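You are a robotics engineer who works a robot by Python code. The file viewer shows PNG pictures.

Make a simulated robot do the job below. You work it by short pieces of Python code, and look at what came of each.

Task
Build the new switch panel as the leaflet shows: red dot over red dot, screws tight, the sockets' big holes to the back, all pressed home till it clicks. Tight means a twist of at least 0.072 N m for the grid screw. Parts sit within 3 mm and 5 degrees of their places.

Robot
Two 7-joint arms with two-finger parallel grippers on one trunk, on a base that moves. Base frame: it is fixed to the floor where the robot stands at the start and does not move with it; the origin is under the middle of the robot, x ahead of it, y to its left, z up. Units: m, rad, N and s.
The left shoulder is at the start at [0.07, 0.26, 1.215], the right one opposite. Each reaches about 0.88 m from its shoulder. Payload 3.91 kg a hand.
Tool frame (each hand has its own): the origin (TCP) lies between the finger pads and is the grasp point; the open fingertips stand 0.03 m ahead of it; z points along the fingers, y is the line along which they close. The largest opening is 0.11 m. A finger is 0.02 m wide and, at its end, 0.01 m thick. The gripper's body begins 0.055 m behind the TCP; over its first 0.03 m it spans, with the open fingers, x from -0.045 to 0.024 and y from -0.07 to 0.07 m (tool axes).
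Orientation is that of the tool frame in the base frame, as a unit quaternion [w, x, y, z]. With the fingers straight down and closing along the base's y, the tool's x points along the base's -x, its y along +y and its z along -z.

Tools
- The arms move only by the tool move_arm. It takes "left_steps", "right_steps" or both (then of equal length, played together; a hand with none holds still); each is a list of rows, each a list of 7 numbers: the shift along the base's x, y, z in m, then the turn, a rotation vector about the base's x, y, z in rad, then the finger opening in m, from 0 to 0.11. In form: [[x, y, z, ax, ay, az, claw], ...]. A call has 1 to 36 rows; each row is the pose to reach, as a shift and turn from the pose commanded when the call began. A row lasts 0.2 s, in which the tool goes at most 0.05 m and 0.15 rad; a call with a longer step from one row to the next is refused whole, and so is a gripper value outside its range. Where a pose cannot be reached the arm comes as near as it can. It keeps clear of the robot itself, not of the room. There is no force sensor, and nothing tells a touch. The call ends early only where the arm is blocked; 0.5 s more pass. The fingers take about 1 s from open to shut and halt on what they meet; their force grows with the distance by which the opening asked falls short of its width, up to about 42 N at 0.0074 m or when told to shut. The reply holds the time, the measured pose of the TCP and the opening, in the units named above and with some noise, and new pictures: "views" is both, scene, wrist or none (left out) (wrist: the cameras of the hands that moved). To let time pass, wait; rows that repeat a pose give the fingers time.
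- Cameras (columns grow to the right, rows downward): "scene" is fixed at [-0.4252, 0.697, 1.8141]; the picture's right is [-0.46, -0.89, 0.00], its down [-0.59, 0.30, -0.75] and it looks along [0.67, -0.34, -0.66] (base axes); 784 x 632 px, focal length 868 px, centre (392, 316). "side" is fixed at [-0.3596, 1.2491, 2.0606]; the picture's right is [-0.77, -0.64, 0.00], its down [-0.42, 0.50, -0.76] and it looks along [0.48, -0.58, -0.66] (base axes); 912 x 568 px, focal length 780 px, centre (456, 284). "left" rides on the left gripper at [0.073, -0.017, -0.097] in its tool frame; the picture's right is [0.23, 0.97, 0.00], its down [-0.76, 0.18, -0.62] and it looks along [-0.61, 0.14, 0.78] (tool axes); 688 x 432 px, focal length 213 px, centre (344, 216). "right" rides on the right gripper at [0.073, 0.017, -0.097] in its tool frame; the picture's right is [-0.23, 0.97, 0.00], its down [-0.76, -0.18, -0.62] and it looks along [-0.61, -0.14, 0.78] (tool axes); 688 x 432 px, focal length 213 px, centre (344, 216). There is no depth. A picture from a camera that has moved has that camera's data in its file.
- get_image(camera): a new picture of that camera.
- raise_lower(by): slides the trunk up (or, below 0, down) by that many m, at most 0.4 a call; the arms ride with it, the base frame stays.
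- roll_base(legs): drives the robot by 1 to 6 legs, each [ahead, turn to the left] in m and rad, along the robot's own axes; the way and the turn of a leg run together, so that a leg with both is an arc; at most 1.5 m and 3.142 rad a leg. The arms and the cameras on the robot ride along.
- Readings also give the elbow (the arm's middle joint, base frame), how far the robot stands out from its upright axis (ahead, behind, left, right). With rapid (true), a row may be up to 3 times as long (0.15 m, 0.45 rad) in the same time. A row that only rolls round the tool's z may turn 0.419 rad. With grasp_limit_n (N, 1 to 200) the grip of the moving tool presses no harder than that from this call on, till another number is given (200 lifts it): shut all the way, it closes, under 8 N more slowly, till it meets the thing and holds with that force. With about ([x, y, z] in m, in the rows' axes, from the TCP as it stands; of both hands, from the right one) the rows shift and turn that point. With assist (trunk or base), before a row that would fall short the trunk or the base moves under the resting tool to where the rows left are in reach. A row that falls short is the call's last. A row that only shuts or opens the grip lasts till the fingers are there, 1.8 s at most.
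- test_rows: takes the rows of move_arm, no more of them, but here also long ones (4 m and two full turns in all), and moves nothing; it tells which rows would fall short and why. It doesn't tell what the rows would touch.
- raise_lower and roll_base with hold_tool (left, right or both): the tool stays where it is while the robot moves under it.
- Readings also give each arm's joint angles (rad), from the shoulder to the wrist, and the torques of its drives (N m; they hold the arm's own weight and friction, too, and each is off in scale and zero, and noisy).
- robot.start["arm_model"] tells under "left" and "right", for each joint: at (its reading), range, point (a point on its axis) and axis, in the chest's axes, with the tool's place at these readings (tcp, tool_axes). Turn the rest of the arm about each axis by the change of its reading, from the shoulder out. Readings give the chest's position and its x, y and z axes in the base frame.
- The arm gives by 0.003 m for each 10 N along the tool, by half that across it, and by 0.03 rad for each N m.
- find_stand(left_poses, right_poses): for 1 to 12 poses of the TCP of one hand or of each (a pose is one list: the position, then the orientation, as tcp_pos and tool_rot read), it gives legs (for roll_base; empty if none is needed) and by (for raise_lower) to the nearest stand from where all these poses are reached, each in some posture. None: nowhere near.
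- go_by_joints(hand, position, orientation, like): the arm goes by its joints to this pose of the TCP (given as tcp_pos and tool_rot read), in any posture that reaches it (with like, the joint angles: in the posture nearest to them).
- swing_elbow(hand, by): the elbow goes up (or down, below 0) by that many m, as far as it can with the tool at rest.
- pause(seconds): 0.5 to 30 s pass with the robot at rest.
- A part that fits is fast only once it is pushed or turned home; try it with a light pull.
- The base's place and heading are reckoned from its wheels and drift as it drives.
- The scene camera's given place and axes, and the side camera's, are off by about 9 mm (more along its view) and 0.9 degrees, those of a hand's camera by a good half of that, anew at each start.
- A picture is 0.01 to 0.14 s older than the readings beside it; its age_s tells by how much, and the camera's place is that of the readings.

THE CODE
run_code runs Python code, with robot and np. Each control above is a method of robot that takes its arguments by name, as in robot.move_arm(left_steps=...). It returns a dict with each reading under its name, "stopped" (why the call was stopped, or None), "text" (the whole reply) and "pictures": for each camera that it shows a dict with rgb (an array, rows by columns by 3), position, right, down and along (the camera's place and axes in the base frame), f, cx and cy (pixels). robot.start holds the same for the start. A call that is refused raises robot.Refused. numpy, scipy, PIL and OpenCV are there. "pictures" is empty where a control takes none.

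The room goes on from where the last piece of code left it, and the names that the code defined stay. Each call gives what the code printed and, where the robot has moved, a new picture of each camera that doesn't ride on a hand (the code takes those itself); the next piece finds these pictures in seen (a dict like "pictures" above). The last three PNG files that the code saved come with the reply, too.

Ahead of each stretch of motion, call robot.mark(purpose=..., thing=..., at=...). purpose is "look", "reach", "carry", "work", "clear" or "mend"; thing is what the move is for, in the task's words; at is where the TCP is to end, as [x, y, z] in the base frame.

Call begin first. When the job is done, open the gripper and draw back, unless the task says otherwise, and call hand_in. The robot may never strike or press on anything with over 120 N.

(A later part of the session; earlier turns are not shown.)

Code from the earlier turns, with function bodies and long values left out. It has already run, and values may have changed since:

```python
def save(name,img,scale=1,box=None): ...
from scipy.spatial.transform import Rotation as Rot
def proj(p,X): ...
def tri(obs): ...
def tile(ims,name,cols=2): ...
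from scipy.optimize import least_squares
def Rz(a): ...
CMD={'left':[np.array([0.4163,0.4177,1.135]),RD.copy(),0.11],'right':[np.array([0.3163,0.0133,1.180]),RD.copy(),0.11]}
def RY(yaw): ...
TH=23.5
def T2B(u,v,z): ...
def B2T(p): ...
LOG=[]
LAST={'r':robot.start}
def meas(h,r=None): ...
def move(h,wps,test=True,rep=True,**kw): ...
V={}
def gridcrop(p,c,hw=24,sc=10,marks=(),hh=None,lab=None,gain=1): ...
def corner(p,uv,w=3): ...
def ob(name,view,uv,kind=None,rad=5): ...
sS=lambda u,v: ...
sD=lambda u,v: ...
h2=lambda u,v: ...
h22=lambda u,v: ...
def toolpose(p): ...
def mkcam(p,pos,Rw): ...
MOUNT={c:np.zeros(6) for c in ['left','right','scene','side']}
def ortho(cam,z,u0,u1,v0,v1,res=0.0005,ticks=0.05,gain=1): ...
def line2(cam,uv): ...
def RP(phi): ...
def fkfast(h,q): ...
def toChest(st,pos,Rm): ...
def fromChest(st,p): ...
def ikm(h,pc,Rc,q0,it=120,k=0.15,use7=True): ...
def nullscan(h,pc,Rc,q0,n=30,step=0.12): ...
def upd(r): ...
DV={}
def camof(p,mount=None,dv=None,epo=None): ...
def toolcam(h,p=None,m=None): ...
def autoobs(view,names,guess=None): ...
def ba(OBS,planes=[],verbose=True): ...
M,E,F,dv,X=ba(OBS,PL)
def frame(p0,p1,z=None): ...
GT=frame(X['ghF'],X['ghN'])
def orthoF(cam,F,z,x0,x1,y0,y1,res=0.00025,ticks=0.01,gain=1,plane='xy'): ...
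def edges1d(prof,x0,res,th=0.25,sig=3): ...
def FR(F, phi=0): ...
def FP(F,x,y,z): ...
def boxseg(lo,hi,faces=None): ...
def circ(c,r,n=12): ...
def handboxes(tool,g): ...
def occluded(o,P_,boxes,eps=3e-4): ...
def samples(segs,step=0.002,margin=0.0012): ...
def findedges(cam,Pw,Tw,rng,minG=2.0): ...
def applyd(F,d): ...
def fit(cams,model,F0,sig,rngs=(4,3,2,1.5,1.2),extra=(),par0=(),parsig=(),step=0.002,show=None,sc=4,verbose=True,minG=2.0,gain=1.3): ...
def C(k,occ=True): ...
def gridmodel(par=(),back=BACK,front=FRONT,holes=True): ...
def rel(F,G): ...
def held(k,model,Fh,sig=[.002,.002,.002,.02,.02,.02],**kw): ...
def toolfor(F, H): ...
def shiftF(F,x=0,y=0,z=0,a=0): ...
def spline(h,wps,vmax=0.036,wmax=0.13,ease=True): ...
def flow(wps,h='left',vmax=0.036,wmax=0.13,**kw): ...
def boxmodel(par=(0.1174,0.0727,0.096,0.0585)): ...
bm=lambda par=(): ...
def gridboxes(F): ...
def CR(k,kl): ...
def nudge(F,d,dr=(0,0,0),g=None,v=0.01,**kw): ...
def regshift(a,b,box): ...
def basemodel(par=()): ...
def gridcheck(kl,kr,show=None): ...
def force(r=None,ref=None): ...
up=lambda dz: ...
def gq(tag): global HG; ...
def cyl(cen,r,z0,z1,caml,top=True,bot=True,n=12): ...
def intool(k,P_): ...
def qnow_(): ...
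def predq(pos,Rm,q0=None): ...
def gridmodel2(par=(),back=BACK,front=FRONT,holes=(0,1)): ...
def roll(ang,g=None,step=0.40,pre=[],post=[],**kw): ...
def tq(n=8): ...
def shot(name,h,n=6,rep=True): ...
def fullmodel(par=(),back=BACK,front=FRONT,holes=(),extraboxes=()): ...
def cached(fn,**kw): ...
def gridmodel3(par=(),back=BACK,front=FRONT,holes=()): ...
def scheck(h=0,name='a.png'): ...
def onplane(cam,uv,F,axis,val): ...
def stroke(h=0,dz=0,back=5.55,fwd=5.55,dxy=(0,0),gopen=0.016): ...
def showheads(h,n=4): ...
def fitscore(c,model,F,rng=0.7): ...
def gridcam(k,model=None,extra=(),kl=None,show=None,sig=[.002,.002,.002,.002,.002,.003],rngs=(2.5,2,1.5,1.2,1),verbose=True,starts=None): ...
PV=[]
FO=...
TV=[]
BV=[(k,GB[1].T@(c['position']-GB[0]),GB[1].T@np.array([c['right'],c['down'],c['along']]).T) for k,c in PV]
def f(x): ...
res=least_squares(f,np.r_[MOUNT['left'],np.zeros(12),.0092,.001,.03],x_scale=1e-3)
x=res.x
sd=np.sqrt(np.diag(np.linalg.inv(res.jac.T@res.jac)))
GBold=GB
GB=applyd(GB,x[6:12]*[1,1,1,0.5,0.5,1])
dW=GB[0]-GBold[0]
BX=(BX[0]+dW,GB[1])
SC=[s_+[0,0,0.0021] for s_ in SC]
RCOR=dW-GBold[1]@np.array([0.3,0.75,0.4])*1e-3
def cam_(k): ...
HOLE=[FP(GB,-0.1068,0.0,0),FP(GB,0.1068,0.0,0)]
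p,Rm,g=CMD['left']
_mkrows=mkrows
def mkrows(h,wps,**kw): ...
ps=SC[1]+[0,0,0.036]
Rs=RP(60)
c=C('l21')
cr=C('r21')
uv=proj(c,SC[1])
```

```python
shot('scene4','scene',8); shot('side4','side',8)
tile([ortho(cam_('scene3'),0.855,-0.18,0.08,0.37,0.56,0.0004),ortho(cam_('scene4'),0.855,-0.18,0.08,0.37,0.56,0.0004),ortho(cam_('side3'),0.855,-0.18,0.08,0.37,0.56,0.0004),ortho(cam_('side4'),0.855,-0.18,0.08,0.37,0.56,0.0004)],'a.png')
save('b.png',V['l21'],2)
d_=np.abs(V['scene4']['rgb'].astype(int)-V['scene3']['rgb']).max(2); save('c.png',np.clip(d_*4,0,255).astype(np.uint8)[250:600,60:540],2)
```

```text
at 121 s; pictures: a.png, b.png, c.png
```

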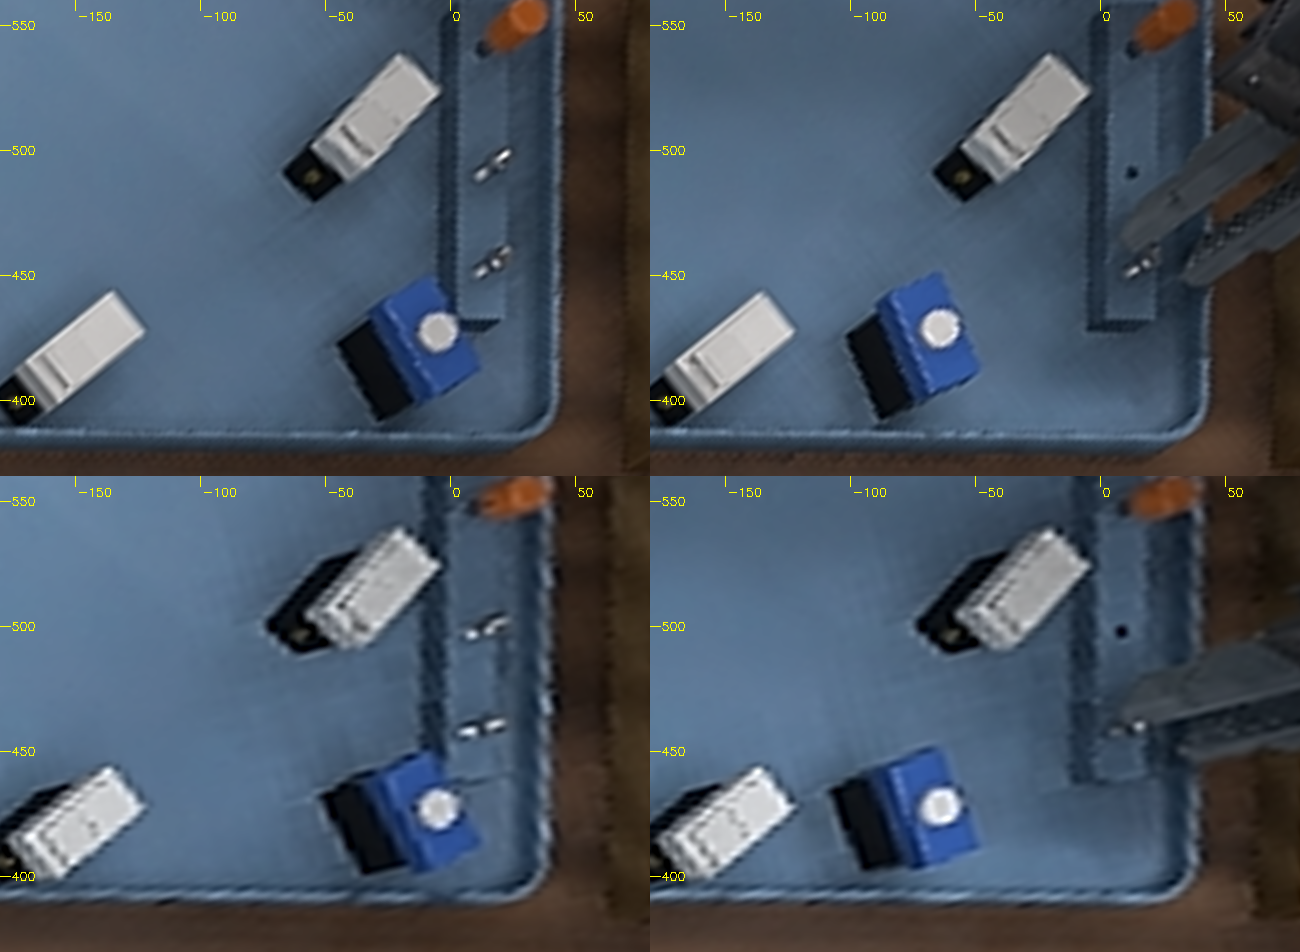

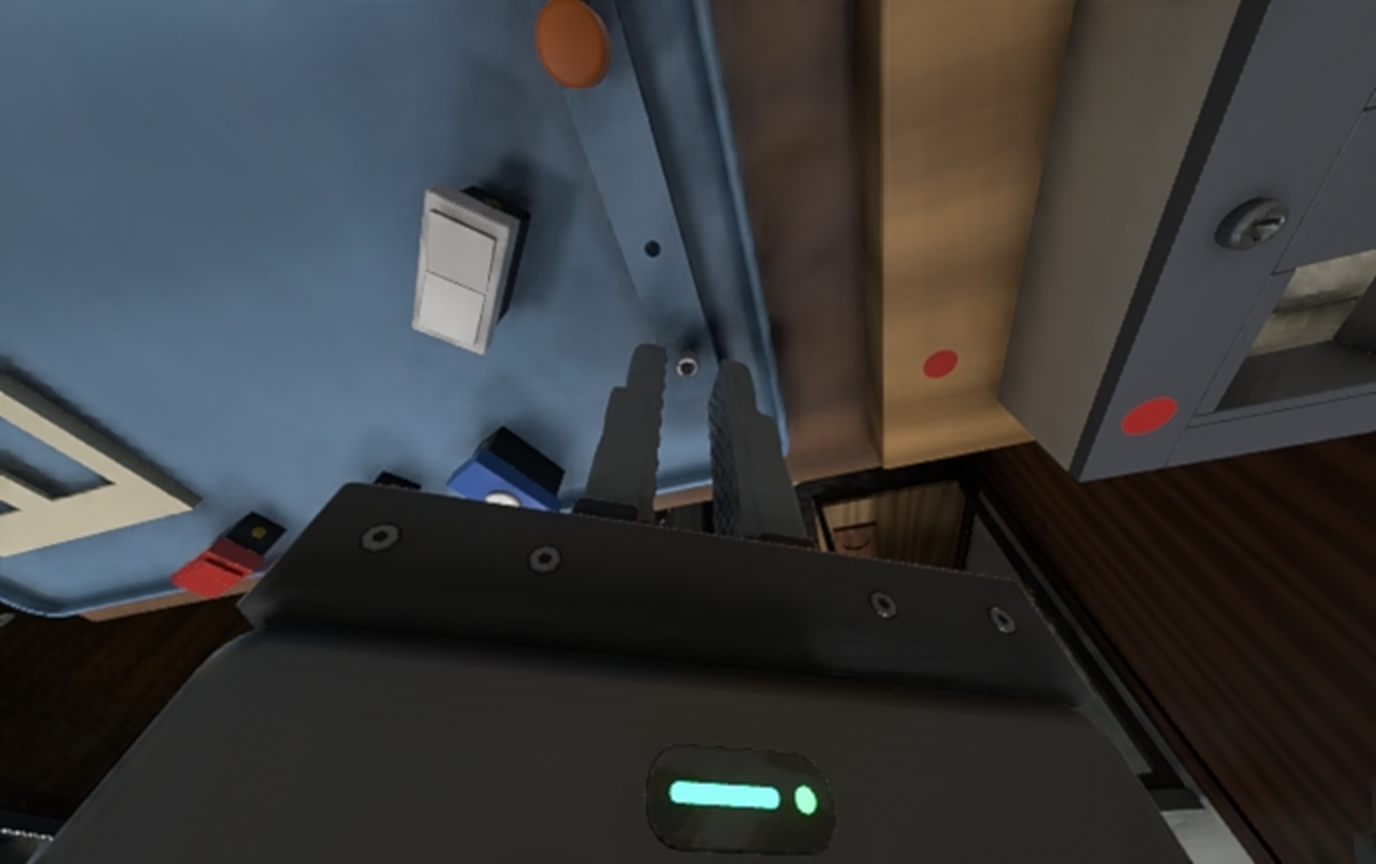

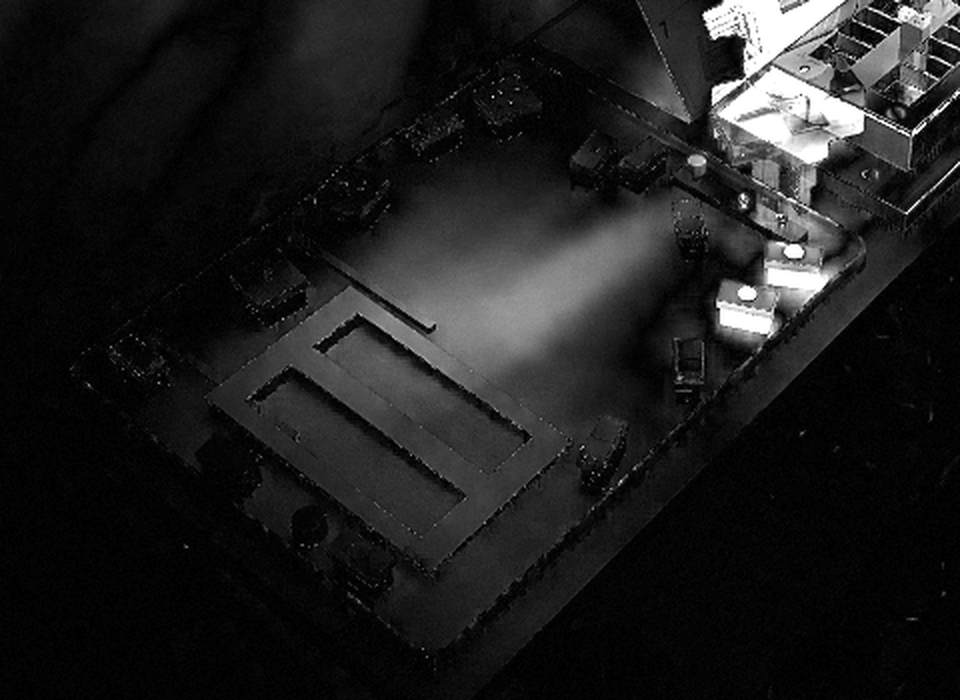

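```python
def phi_of(Rm):
    x=Rm[:,0]; return (np.degrees(np.arctan2(x[1],x[0]))-TH+90)%360
for i,(h,c,r) in enumerate(LOG[-45:]):
    if c is not None: print(i,h,r['time'],np.round(c[0],4),'relH0',np.round(GB[1].T@(c[0]-HOLE[0])*1e3,1),'phi',round(phi_of(c[1]),1),'g',c[2],'w',r['left_grip_width'],'q7',r['left_joint angles'][6],'tq7',r['left_joint torques'][6])
    else: print(i,h,r['time'],r['left_grip_width'],r['left_joint angles'][6],r['left_joint torques'][6])
```

```text
0 left 48.9 [ 0.5236 -0.0549  0.9004] relH0 [108.2 -26.7  10.8] phi 89.2 g 0.0 w 0.0938 q7 0.199 tq7 -0.44
1 left 50.0 [ 0.5236 -0.0549  0.8854] relH0 [108.1 -26.7  -4.2] phi 89.2 g 0.0 w 0.0938 q7 0.183 tq7 -0.42
2 left 51.3 [ 0.5236 -0.0549  0.9011] relH0 [108.2 -26.7  11.5] phi 89.2 g 0.0 w 0.0938 q7 0.199 tq7 -0.34
3 left 51.7 [ 0.5236 -0.0549  0.9024] relH0 [108.2 -26.7  12.8] phi 89.2 g 0.0 w 0.0938 q7 0.201 tq7 -0.39
4 left 52.2 [ 0.5237 -0.0548  0.8992] relH0 [108.2 -26.5   9.6] phi 89.2 g 0.0 w 0.0938 q7 0.197 tq7 -0.45
5 left 53.1 [ 0.5237 -0.0548  0.8992] relH0 [108.2 -26.5   9.6] phi 89.2 g 0.104 w 0.104 q7 0.195 tq7 -0.41
6 left 54.3 [ 0.5237 -0.0548  0.9492] relH0 [108.2 -26.4  59.6] phi 89.5 g 0.104 w 0.104 q7 0.353 tq7 -0.38
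7 left 57.8 [0.4726 0.1725 0.8816] relH0 [-121.2   14.7   -7.8] phi 180.0 g 0.018 w 0.0176 q7 1.721 tq7 -0.32
8 left 58.8 [0.4721 0.1729 0.8704] relH0 [-121.8   14.4  -19. ] phi 180.0 g 0.018 w 0.0176 q7 1.698 tq7 -0.38
9 left 59.8 [0.4721 0.1729 0.8699] relH0 [-121.8   14.4  -19.5] phi 180.0 g 0.0 w 0.0078 q7 1.698 tq7 -0.33
10 left 61.3 [0.4721 0.1729 0.9099] relH0 [-121.7   14.4   20.5] phi 180.0 g 0.0 w 0.0078 q7 1.777 tq7 -0.31
11 left 63.3 [0.506  0.0547 0.9372] relH0 [ 0.4 -0.2 47.7] phi 217.5 g 0.0 w 0.0078 q7 2.58 tq7 -0.34
12 left 64.5 [0.5054 0.0554 0.9302] relH0 [-0.4 -0.5 40.7] phi 217.5 g 0.0 w 0.0078 q7 2.564 tq7 -0.32
13 left 65.8 [0.5057 0.0547 0.9242] relH0 [ 0.3 -0.5 34.7] phi 217.5 g 0.0 w 0.0078 q7 2.55 tq7 -0.35
14 left 66.4 [0.5057 0.0547 0.9202] relH0 [ 0.3 -0.5 30.7] phi 217.5 g 0.0 w 0.0078 q7 2.546 tq7 -0.43
15 left 68.3 [0.5057 0.0547 0.9202] relH0 [ 0.3 -0.5 30.7] phi 68.5 g 0.0 w 0.0078 q7 0.024 tq7 -0.3
16 left 70.2 [0.5057 0.0547 0.9202] relH0 [ 0.3 -0.5 30.7] phi 268.1 g 0.0 w 0.0078 q7 -2.761 tq7 -0.3
17 left 74.1 [0.5057 0.0547 0.9202] relH0 [ 0.3 -0.5 30.7] phi 226.1 g 0.015 w 0.0147 q7 2.681 tq7 -0.34
18 left 78.0 [0.5057 0.0547 0.9202] relH0 [ 0.3 -0.5 30.7] phi 268.1 g 0.0 w 0.0079 q7 -2.747 tq7 -0.4
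19 x 78.5 0.0079 -2.747 -0.28
20 x 79.0 0.0079 -2.747 -0.35
21 x 79.5 0.0079 -2.747 -0.33
22 x 80.0 0.0079 -2.747 -0.28
23 x 80.6 0.0079 -2.747 -0.34
24 x 81.1 0.0079 -2.747 -0.36
25 x 81.6 0.0079 -2.747 -0.34
26 x 82.1 0.0079 -2.747 -0.35
27 left 82.9 [0.5057 0.0547 0.9202] relH0 [ 0.3 -0.5 30.7] phi 268.1 g 0.016 w 0.0157 q7 -2.751 tq7 -0.31
28 x 83.4 0.0157 -2.749 -0.33
29 x 83.9 0.0157 -2.749 -0.35
30 x 84.4 0.0157 -2.749 -0.32
31 x 84.9 0.0157 -2.749 -0.35
32 x 85.4 0.0157 -2.749 -0.28
33 x 86.0 0.0157 -2.749 -0.29
34 x 92.9 0.008 -2.754 -0.37
35 left 93.7 [0.5057 0.0547 0.9192] relH0 [ 0.3 -0.5 29.7] phi 268.1 g 0.016 w 0.0158 q7 -2.756 tq7 -0.39
36 x 100.8 0.0078 -2.747 -0.32
37 left 101.5 [0.5057 0.0547 0.9189] relH0 [ 0.3 -0.5 29.4] phi 268.1 g 0.016 w 0.0156 q7 -2.749 tq7 -0.33
38 x 105.6 0.0079 -2.759 -0.32
39 left 106.4 [0.5057 0.0547 0.9189] relH0 [ 0.3 -0.5 29.4] phi 268.1 g 0.016 w 0.0155 q7 -2.763 tq7 -0.3
40 x 110.3 0.0076 -2.756 -0.36
41 left 111.2 [0.5057 0.0547 0.9189] relH0 [ 0.3 -0.5 29.4] phi 268.1 g 0.016 w 0.016 q7 -2.758 tq7 -0.35
42 x 114.9 0.0076 -2.766 -0.44
43 left 115.9 [0.5057 0.0547 0.9189] relH0 [ 0.3 -0.5 29.4] phi 268.1 g 0.016 w 0.0156 q7 -2.77 tq7 -0.31
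44 left 121.0 [0.436  0.157  0.8819] relH0 [-121.1  -25.    -7.5] phi 60.0 g 0.018 w 0.0175 q7 -0.218 tq7 -0.37
at 121 s; pictures: none, as the robot has not moved
```

```python
p,Rm,g=CMD['left']
robot.mark(purpose='reach',thing='screw',at=[float(x) for x in p+[0,0,-0.0085]])
move('left',[(p+[0,0,-0.0085],Rm,0.018,0.01)])
shot('lq','left',8)
tc=toolcam('left',V['lq'])
tile([gridcrop(V['lq'],(344,190),30,12,[proj(tc,[0,0,z]) for z in (0.024,0.027,0.030)],gain=1.4)],'a.png',1)
print(intool('lq',SC[1])*1e3)
```

```text
left t 121.6 stop None pos [0.4355 0.1564 0.874 ] err mm [-0.5 -0.6  0.6] rot err mrad [-1.9  2.1 -0.7] grip 0.0175 q [1.306, 0.813, -2.066, 1.965, -0.976, -0.419, -0.237]
lq tool-cmd mm [-0.43 -0.19  0.12] mrad [-2.5  1.7 -1. ] meas-cam [-0.14 -0.82  0.95]
[ 0.4458 -0.3096 27.6221]
at 122 s; pictures: scene, side, a.png
```

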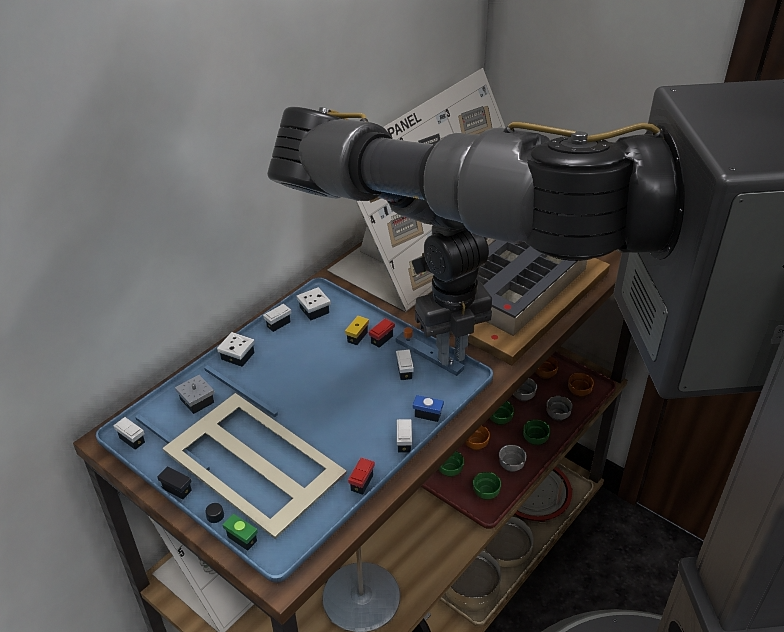

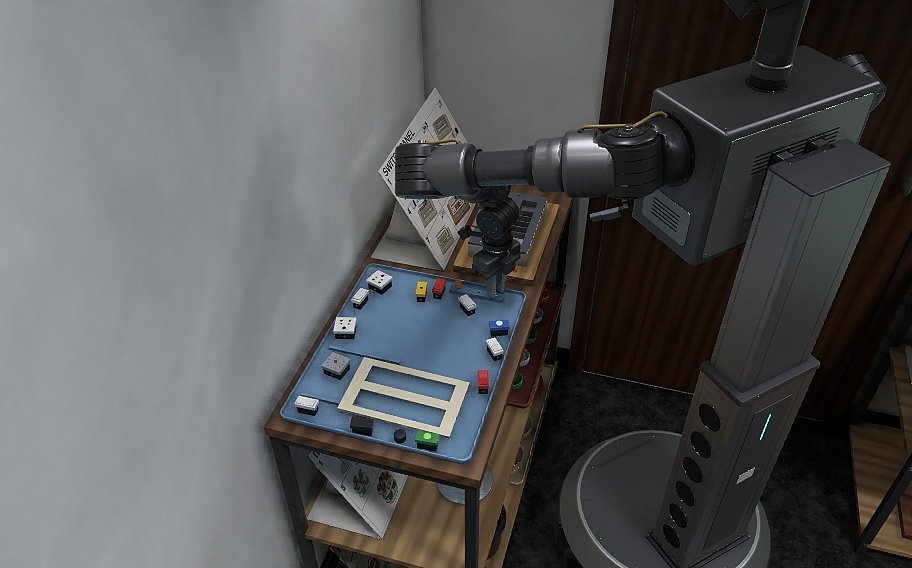

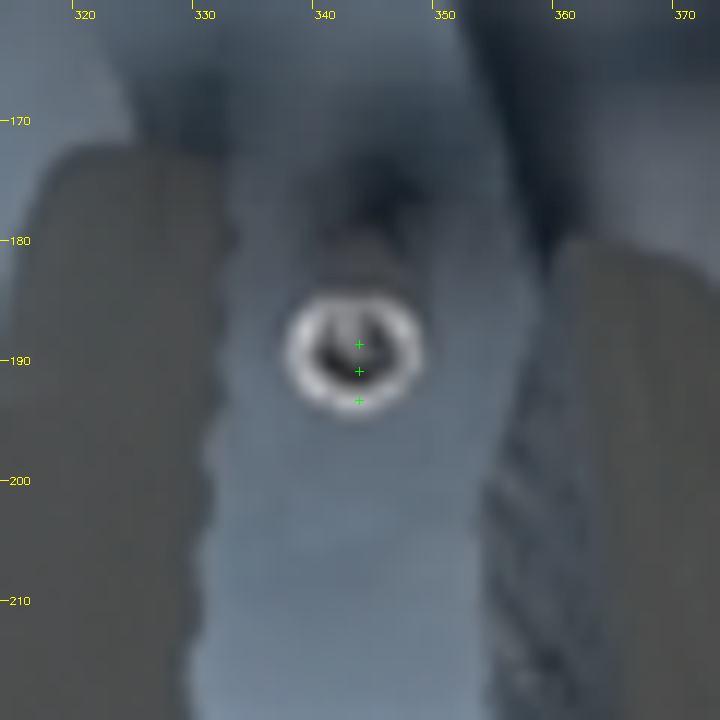

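```python
print([ (k,np.round(V[k]['tp'][0],3).tolist(),V[k]['grip']) for k in V if V[k].get('cam')=='left' and 'tp' in V[k]][-22:])
```

```text
[('l11', [0.522, -0.056, 0.902], 0.0938), ('l12', [0.522, -0.056, 0.901], 0.0938), ('l13', [0.521, -0.056, 0.901], 0.0938), ('l14', [0.521, -0.055, 0.904], 0.0938), ('lq', [0.436, 0.157, 0.874], 0.0175), ('l15', [0.523, -0.054, 0.951], 0.104), ('l16', [0.473, 0.172, 0.881], 0.0176), ('l17', [0.472, 0.174, 0.872], 0.0176), ('l18', [0.472, 0.174, 0.872], 0.0078), ('l19', [0.473, 0.173, 0.91], 0.0078), ('l20', [0.506, 0.054, 0.938], 0.0078), ('lq1', [0.505, 0.055, 0.921], 0.0078), ('lq2', [0.505, 0.056, 0.919], 0.0147), ('lq3', [0.505, 0.054, 0.92], 0.0079), ('lq4', [0.506, 0.056, 0.922], 0.0157), ('lq5', [0.506, 0.055, 0.919], 0.0158), ('lq6', [0.505, 0.055, 0.919], 0.0156), ('lq7', [0.506, 0.056, 0.919], 0.0155), ('lq8', [0.505, 0.055, 0.919], 0.016), ('lq9', [0.507, 0.056, 0.919], 0.0156), ('l21', [0.436, 0.157, 0.881], 0.0175), ('lq10', [0.436, 0.157, 0.874], 0.0175)]
at 122 s; pictures: none, as the robot has not moved
```

```python
tile([gridcrop(V[k],(344,190),20,12,[proj(toolcam('left',V[k]),[0,0,z]) for z in (0.024,0.027,0.030)],gain=1.4,lab=k) for k in ['l17','l18','l19','l20','lq1','lq10']],'a.png',3)
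```

```text
at 122 s; pictures: a.png
```

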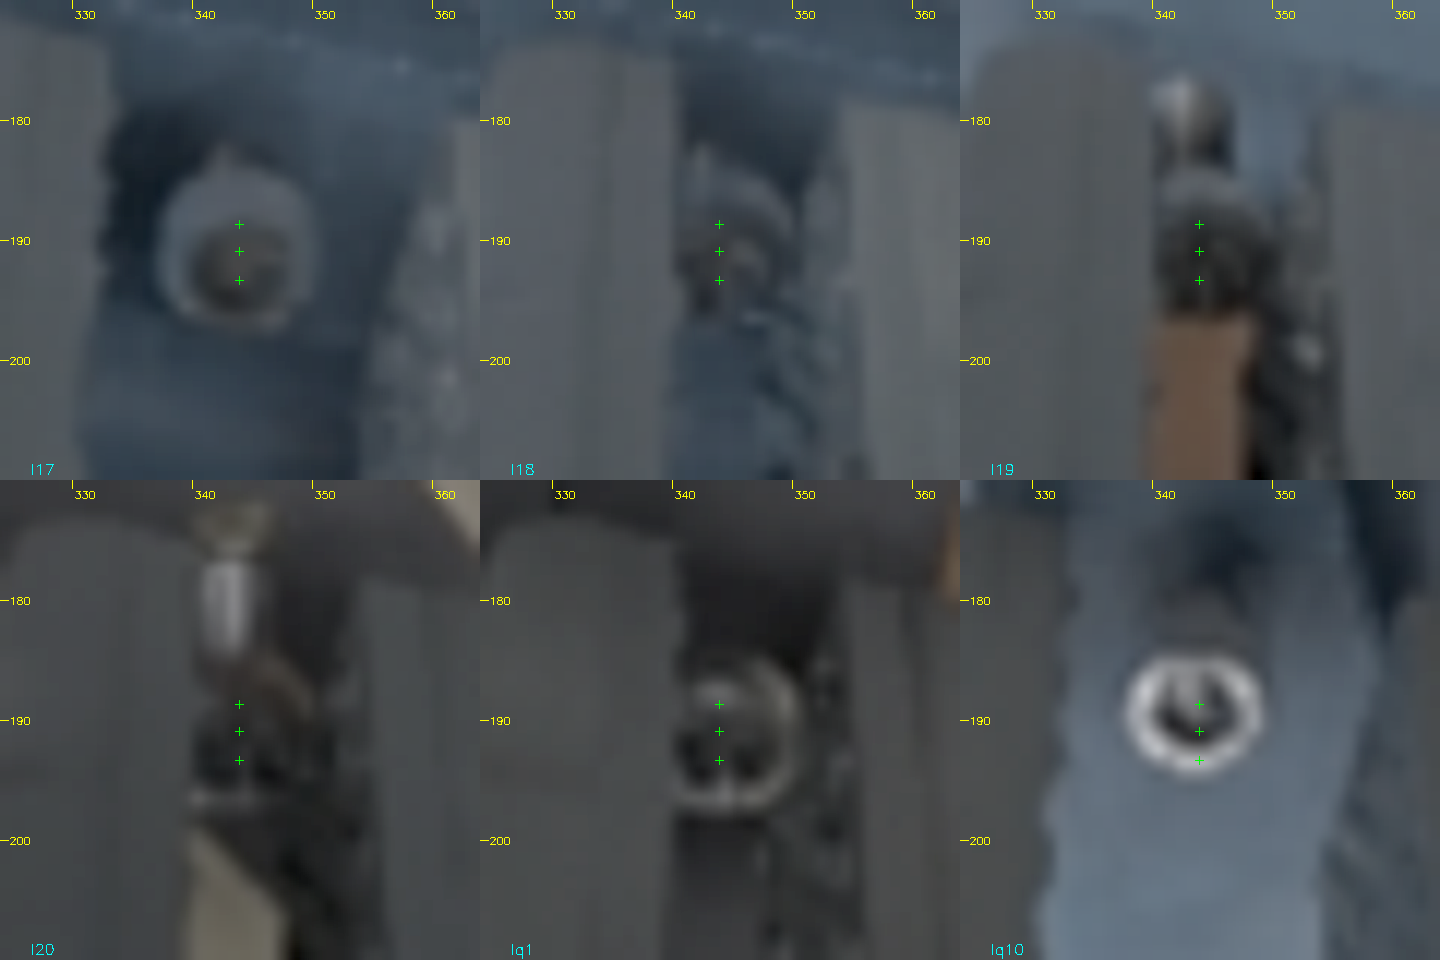

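```python
p,Rm,g=CMD['left']
p2=p+[0,0,-0.0013]
move('left',[(p2,Rm,0.018),(p2,Rm,0.0)])
print(LAST['r']['left_grip_width'])
robot.mark(purpose='carry',thing='screw',at=[float(x) for x in HOLE[1]+[0,0,0.034]])
move('left',[(p2+[0,0,0.016],Rm,0.0,0.008),(p2+[0,0,0.04],Rm,0.0,0.02)])
shot('lq','left',8)
tile([gridcrop(V[k],(344,190),20,12,[proj(toolcam('left',V[k]),[0,0,z]) for z in (0.024,0.027,0.030,0.047)],gain=1.4,lab=k) for k in ['l19','lq']],'a.png',2)
```

```text
left t 122.3 stop None pos [0.4363 0.156  0.8725] err mm [ 0.3 -1.   0.4] rot err mrad [-1.9  2.1 -0.7] grip 0.0072 q [1.302, 0.813, -2.066, 1.96, -0.974, -0.419, -0.239]
0.0072
left t 123.6 stop None pos [0.4349 0.1567 0.9135] err mm [-1.1 -0.3  1.4] rot err mrad [-2.   0.1 -0.7] grip 0.0072 q [1.386, 0.843, -2.044, 2.066, -1.07, -0.387, -0.152]
lq tool-cmd mm [-0.28 -0.8   1.6 ] mrad [-3.  -0.3  1.4] meas-cam [-1.65  1.   -0.4 ]
at 124 s; pictures: scene, side, a.png
```

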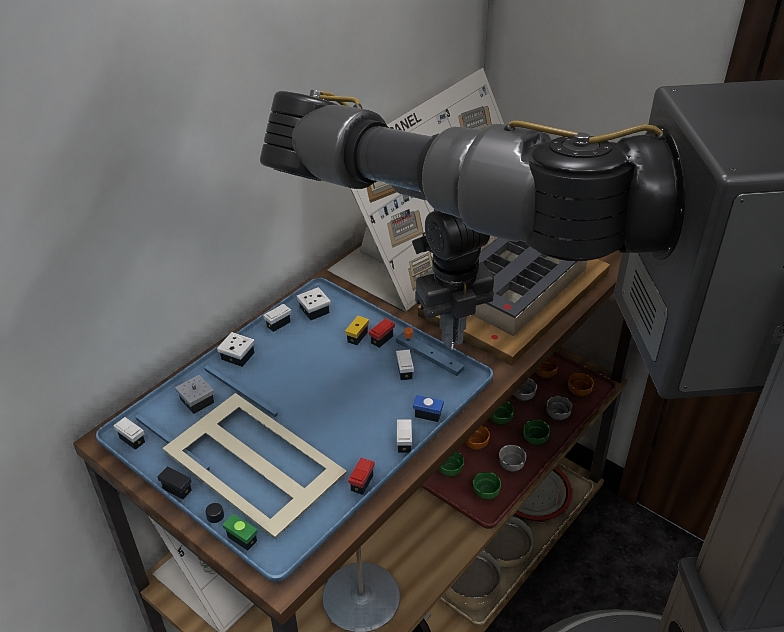

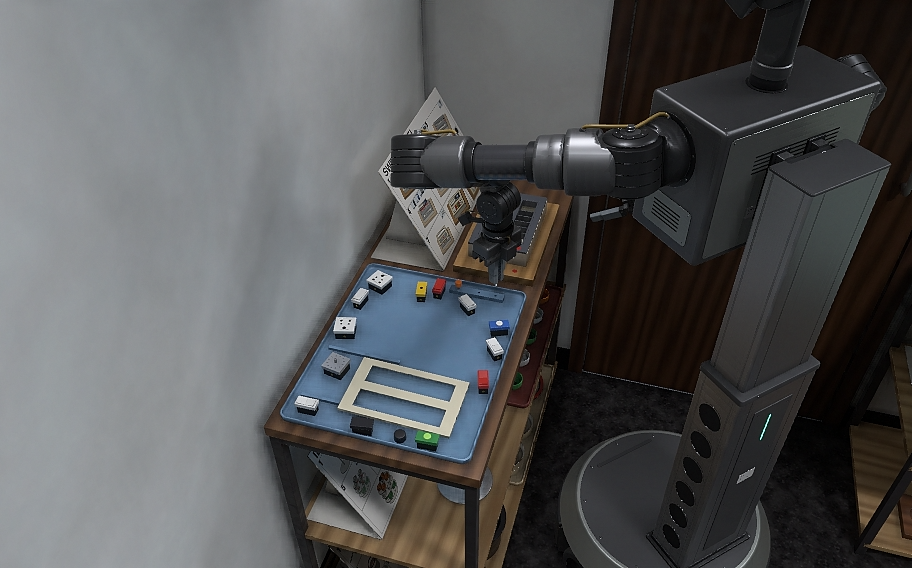

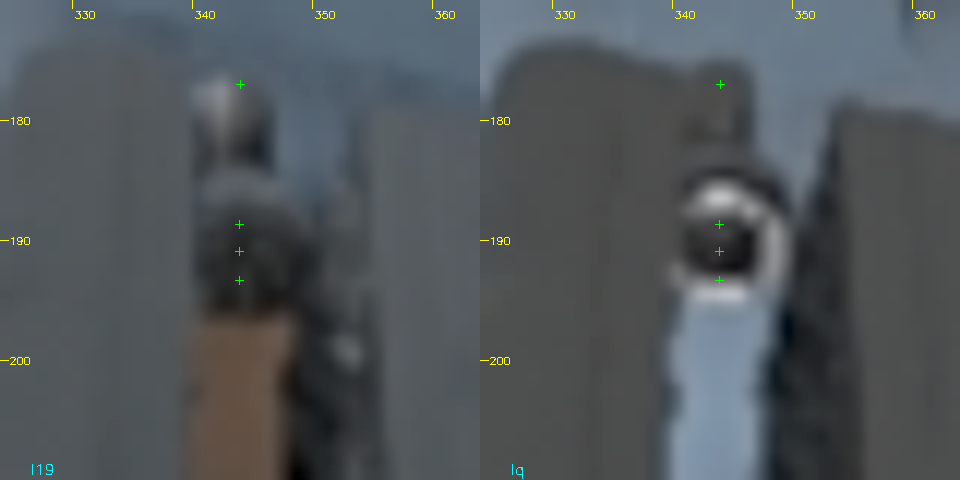

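```python
r=LAST['r']
print({k:v for k,v in r.items() if k not in('pictures','text')})
pr,Rr=meas('right',r); print('right tcp',B2T(pr),'z',Rz(-TH)@Rr[:,2],'x',Rz(-TH)@Rr[:,0],'cam',B2T(cam_('rq')['position']))
print([B2T(h) for h in HOLE])
for ph in (215,225,235): print(ph,np.round(predq(HOLE[1]+[0,0,0.034],FR(GB,ph)),2))
```

```text
{'stopped': None, 'time': 123.6, 'left_tcp_pos': [0.4349, 0.1567, 0.9135], 'left_tool_rot': [0.001, 0.998, -0.057, 0.0], 'left_grip_width': 0.0072, 'left_joint angles': [1.386, 0.843, -2.044, 2.066, -1.07, -0.387, -0.152], 'left_joint torques': [14.3, 0.17, 4.27, 3.19, -0.01, -0.15, -0.29], 'left_elbow': [0.4685, 0.3617, 1.2897], 'right_tcp_pos': [0.3595, -0.1701, 0.9715], 'right_tool_rot': [-0.048, 0.812, 0.272, 0.514], 'right_grip_width': 0.1098, 'right_joint angles': [0.492, 0.552, -1.388, 2.096, 0.22, -0.789, -2.738], 'right_joint torques': [13.0, 2.28, 5.38, 6.77, 0.96, 0.64, 0.04], 'right_elbow': [0.023, -0.4881, 1.0573], "left joints allow a turn about the tool's z of": [2.793, -3.142], 'trunk travel left (down, up)': [-0.863, 0.077], 'robot x, y, heading': [-0.034, 0.0009, -0.375], 'stands out': [0.5, 0.284, 0.601, 0.501], 'chest position': [-0.0357, -0.0002, 1.3537], 'chest axes': [[0.929, -0.3701, 0.0], [0.3701, 0.929, -0.0001], [0.0, 0.0001, 1.0]]}
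right tcp [0.2993 0.2619 0.9715] z [ 0.8843  0.0055 -0.4669] x [0.4532 0.2309 0.861 ] cam [0.2983 0.2198 1.0766]
[array([0.1512, 0.4861, 0.8895]), array([0.3648, 0.4838, 0.8897])]
215 [ 1.36 -0.07 -1.89  0.58 -1.22  0.13  2.1 ]
225 [ 1.35 -0.07 -1.87  0.57 -1.23  0.12  2.26]
235 [ 1.35 -0.08 -1.85  0.56 -1.24  0.1   2.43]
at 124 s; pictures: none, as the robot has not moved
```

```python
p,Rm,g=CMD['left']
tgt=HOLE[1]+GB[1]@np.array([0,0,0.053])
mid=(p+tgt)/2; mid[2]=0.975
wps=[(p+[0.005,-0.015,0.04],RP(85),0.0),(mid,RP(165),0.0),(tgt+[0,0,0.018],FR(GB,245),0.0),(tgt,FR(GB,245),0.0,0.01)]
r=flow(wps,wmax=0.145)
ref=np.array(r['left_joint torques'])
cl,cr=scheck(1)
save('b.png',V['lq'],2)
```

```text
left t 129.0 stop None pos [ 0.5886 -0.1413  0.9421] err mm [-0.5  0.3 -0.6] rot err mrad [-1.2  2.8  1.2] grip 0.0072 q [1.384, -0.04, -1.836, 0.656, -1.265, 0.087, 2.646]
lq grid seen at [ 0.5   0.33 -0.19 -0.85  1.71  0.07] score 838
rq grid seen at [-0.04  0.26 -0.09 -1.87  1.6  -1.86] score 881
tips vs hole [-0.41 -0.13 22.87] read [ 0.16  0.33 22.5 ] cmd [-0. -0. 23.] F [0. 0. 0.] tq7 -0.34 q7 2.646
at 129 s; pictures: scene, side, a.png, b.png
```

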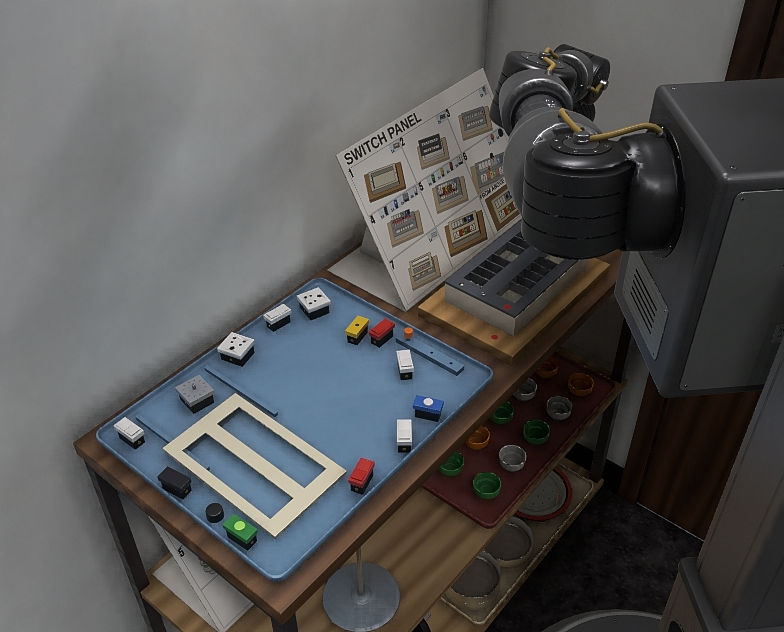

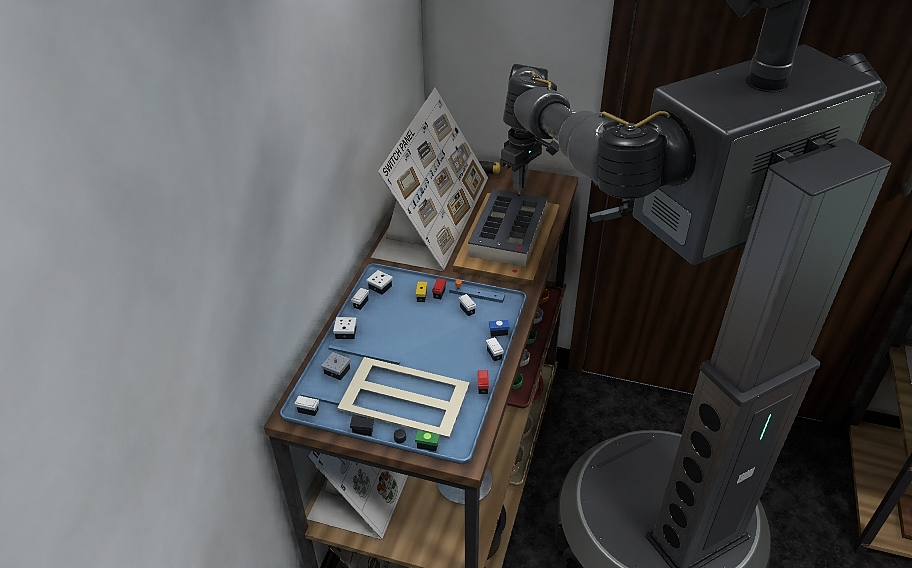

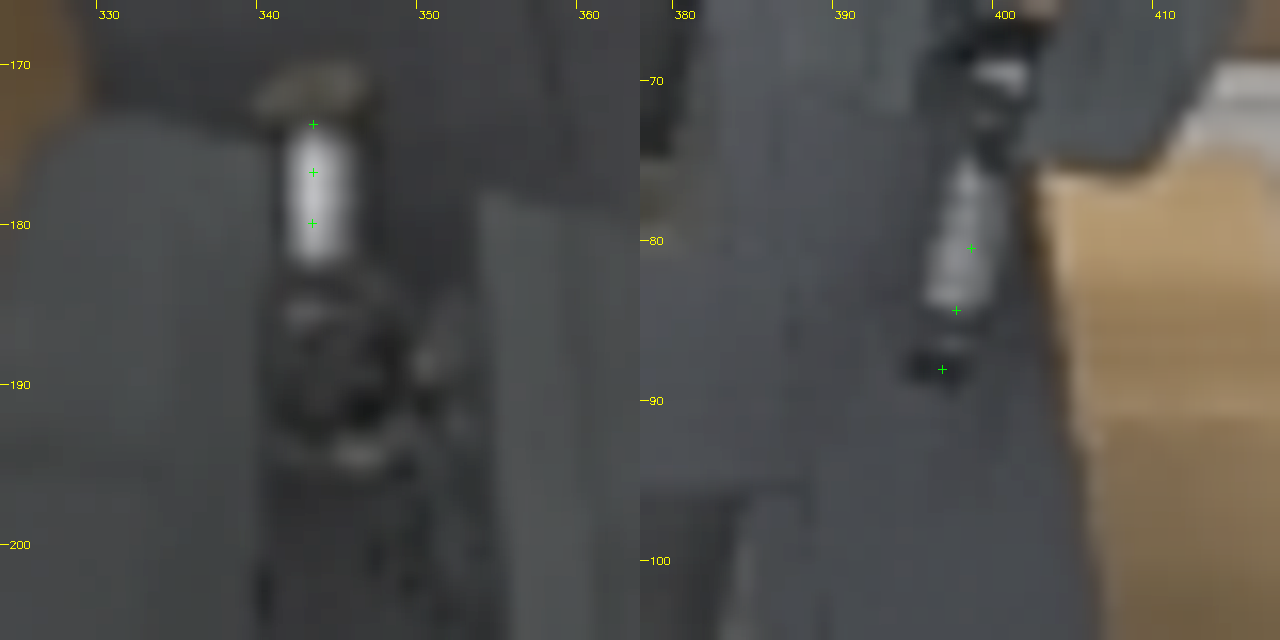

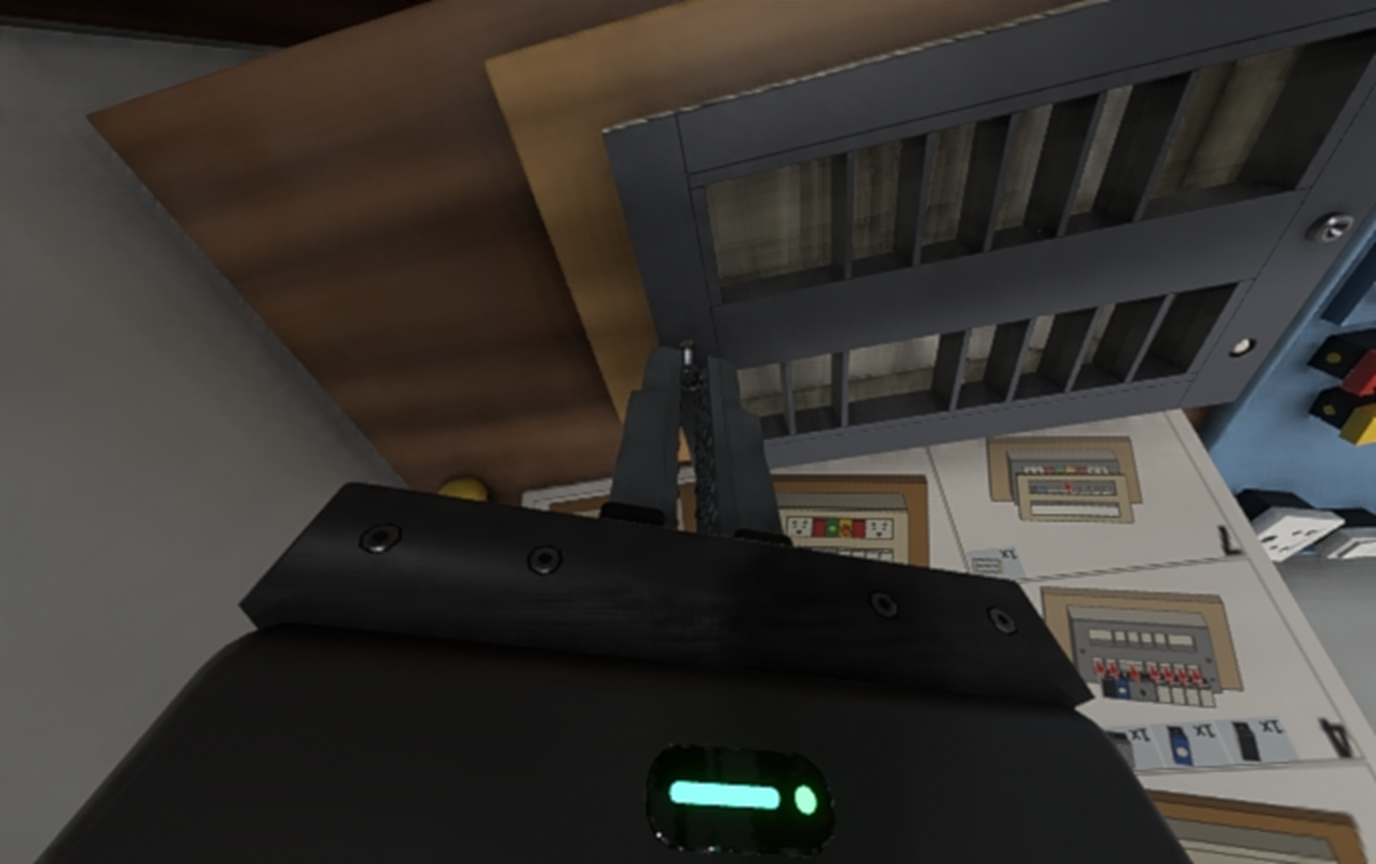

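```python
nudge(GB,(0.1,0,-13),v=0.006)
cl,cr=scheck(1)
```

```text
left t 129.9 stop None pos [ 0.5883 -0.1409  0.9302] err mm [-0.8  0.8  0.5] rot err mrad [-1.2  2.8  1.2] grip 0.0072 q [1.361, -0.059, -1.854, 0.6, -1.244, 0.101, 2.62]
lq grid seen at [-0.44 -0.69  0.31 -0.08  1.32 -0.35] score 809
rq grid seen at [-0.02  0.28 -0.07 -2.17  1.65 -1.81] score 884
tips vs hole [-0.34  0.34 10.62] read [-0.77 -0.32 10.78] cmd [ 0.1 -0.  10. ] F [-0.2  0.3  2.1] tq7 -0.29 q7 2.62
at 130 s; pictures: scene, side, a.png
```

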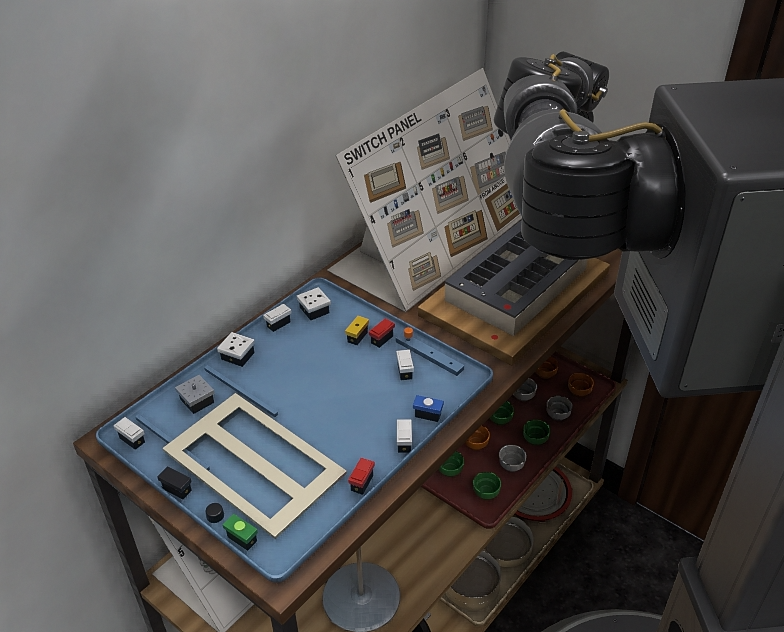

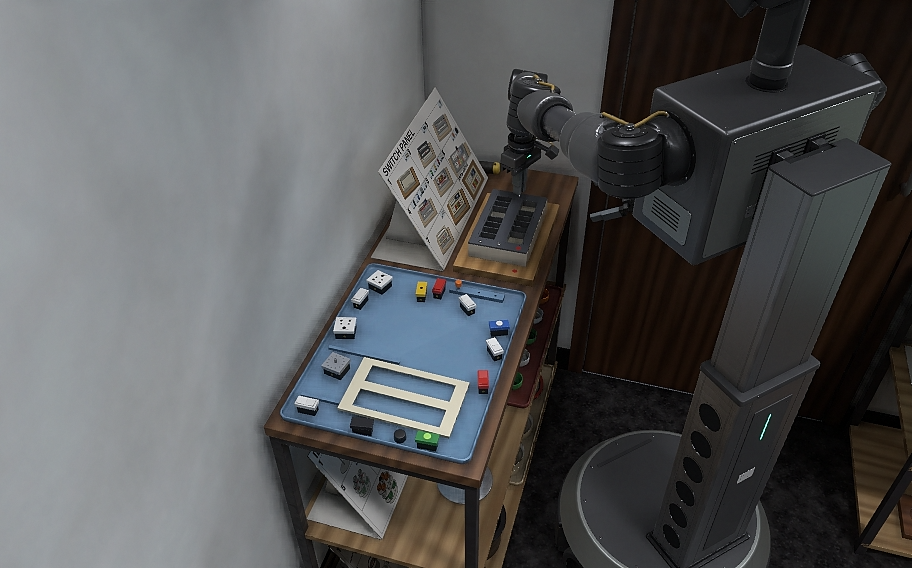

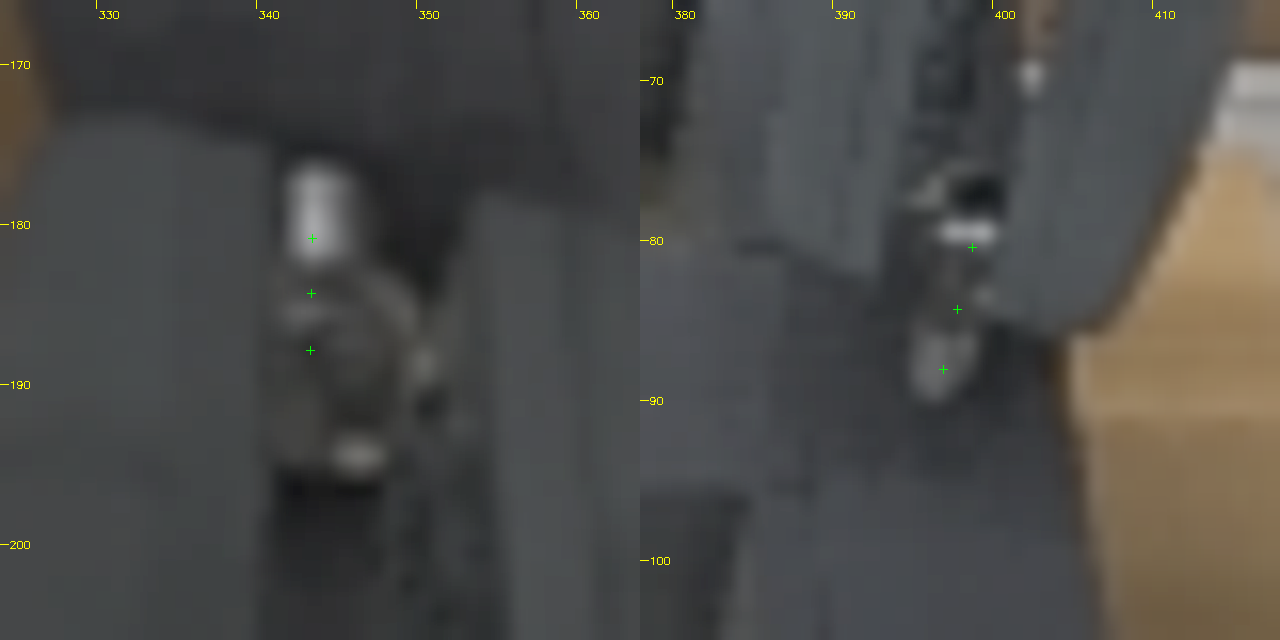

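```python
ref=np.array(LAST['r']['left_joint torques'])
nudge(GB,(0.1,-0.1,-8),v=0.004)
cl,cr=scheck(1)
```

```text
left t 130.8 stop None pos [ 0.5889 -0.1433  0.9244] err mm [-0.2 -1.4  2.7] rot err mrad [ 0.8  2.7 -0.8] grip 0.0072 q [1.349, -0.077, -1.868, 0.56, -1.232, 0.113, 2.602]
lq grid seen at [ 0.99 -0.44  0.98  0.27  3.19 -0.2 ] score 819
rq grid seen at [-0.15  0.13  0.6  -2.09  1.01 -1.91] score 881
tips vs hole [ 0.16 -0.28  4.02] read [ 1.24 -0.71  4.66] cmd [ 0.2 -0.1  2. ] F [0.3 0.5 2.4] tq7 -0.33 q7 2.602
at 131 s; pictures: scene, side, a.png
```

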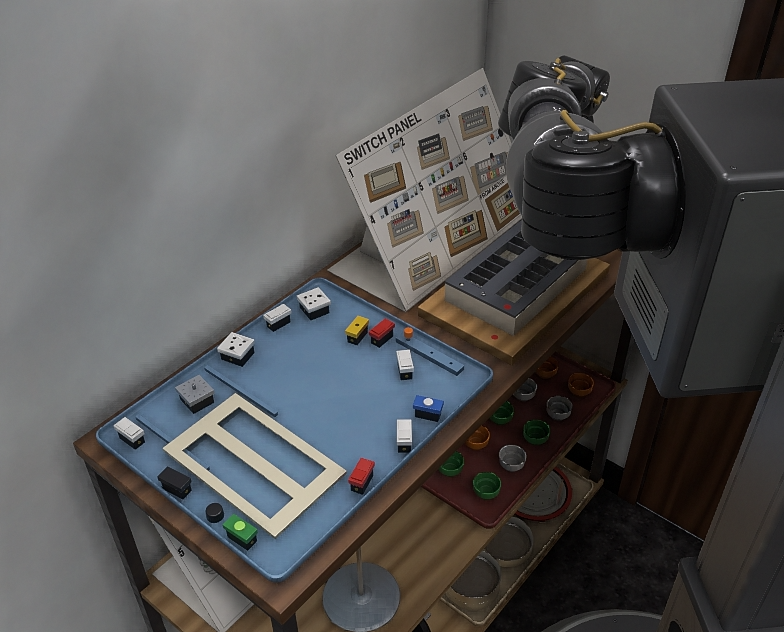

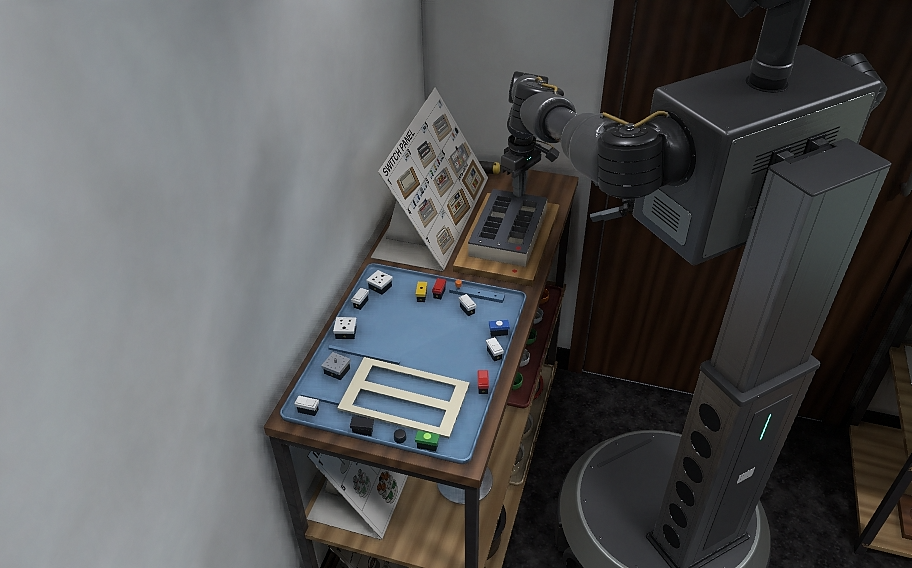

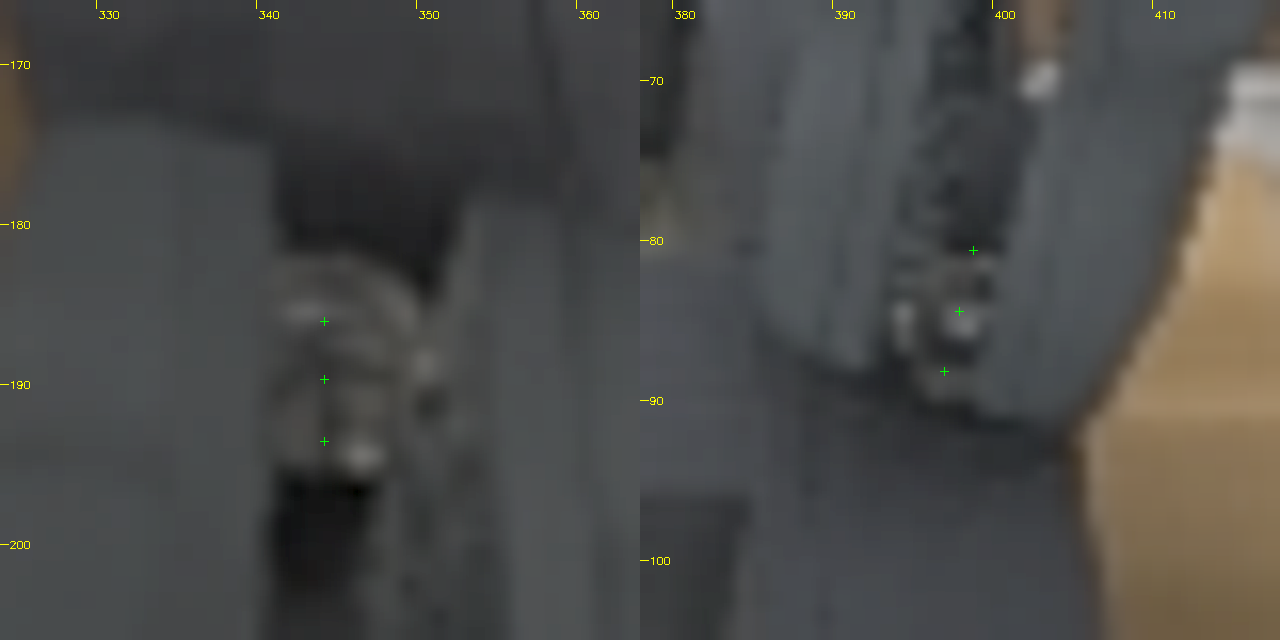

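```python
robot.mark(purpose='work',thing='grid screw',at=[float(x) for x in CMD['left'][0]])
HEAD=[]
r=roll(-5.35)
print('tq7',r['left_joint torques'][6],force(ref=ref))
r=move('left',[(CMD['left'][0],CMD['left'][1],0.016)])
cl,cr=scheck(1); HEAD.append((V['lq'],V['rq'],cl,cr)); showheads(1)
```

```text
left t 134.1 stop None pos [ 0.588  -0.1423  0.9227] err mm [-1.1 -0.4  1. ] rot err mrad [-0.1 -1.9  1.8] grip 0.0072 q [1.45, -0.077, -2.238, 0.766, -0.995, 0.36, -2.443]
tq7 -0.36 [-0.9  0.6  2.5]
left t 134.8 stop None pos [ 0.588  -0.1425  0.9218] err mm [-1.1 -0.6  0.1] rot err mrad [-0.1 -1.9  1.8] grip 0.0163 q [1.449, -0.077, -2.239, 0.764, -0.991, 0.361, -2.443]
lq grid seen at [ 0.52  0.1  -0.58 -0.5   2.08 -3.33] score 385
rq grid seen at [-0.    0.17  0.61 -2.12  0.86 -2.34] score 877
tips vs hole [-0.11 -0.62  2.45] read [ 0.28 -0.9   1.65] cmd [ 0.2 -0.1  2. ] F [-1.1 -0.3 -1.8] tq7 -0.32 q7 -2.443
at 135 s; pictures: scene, side, a.png, b.png
```

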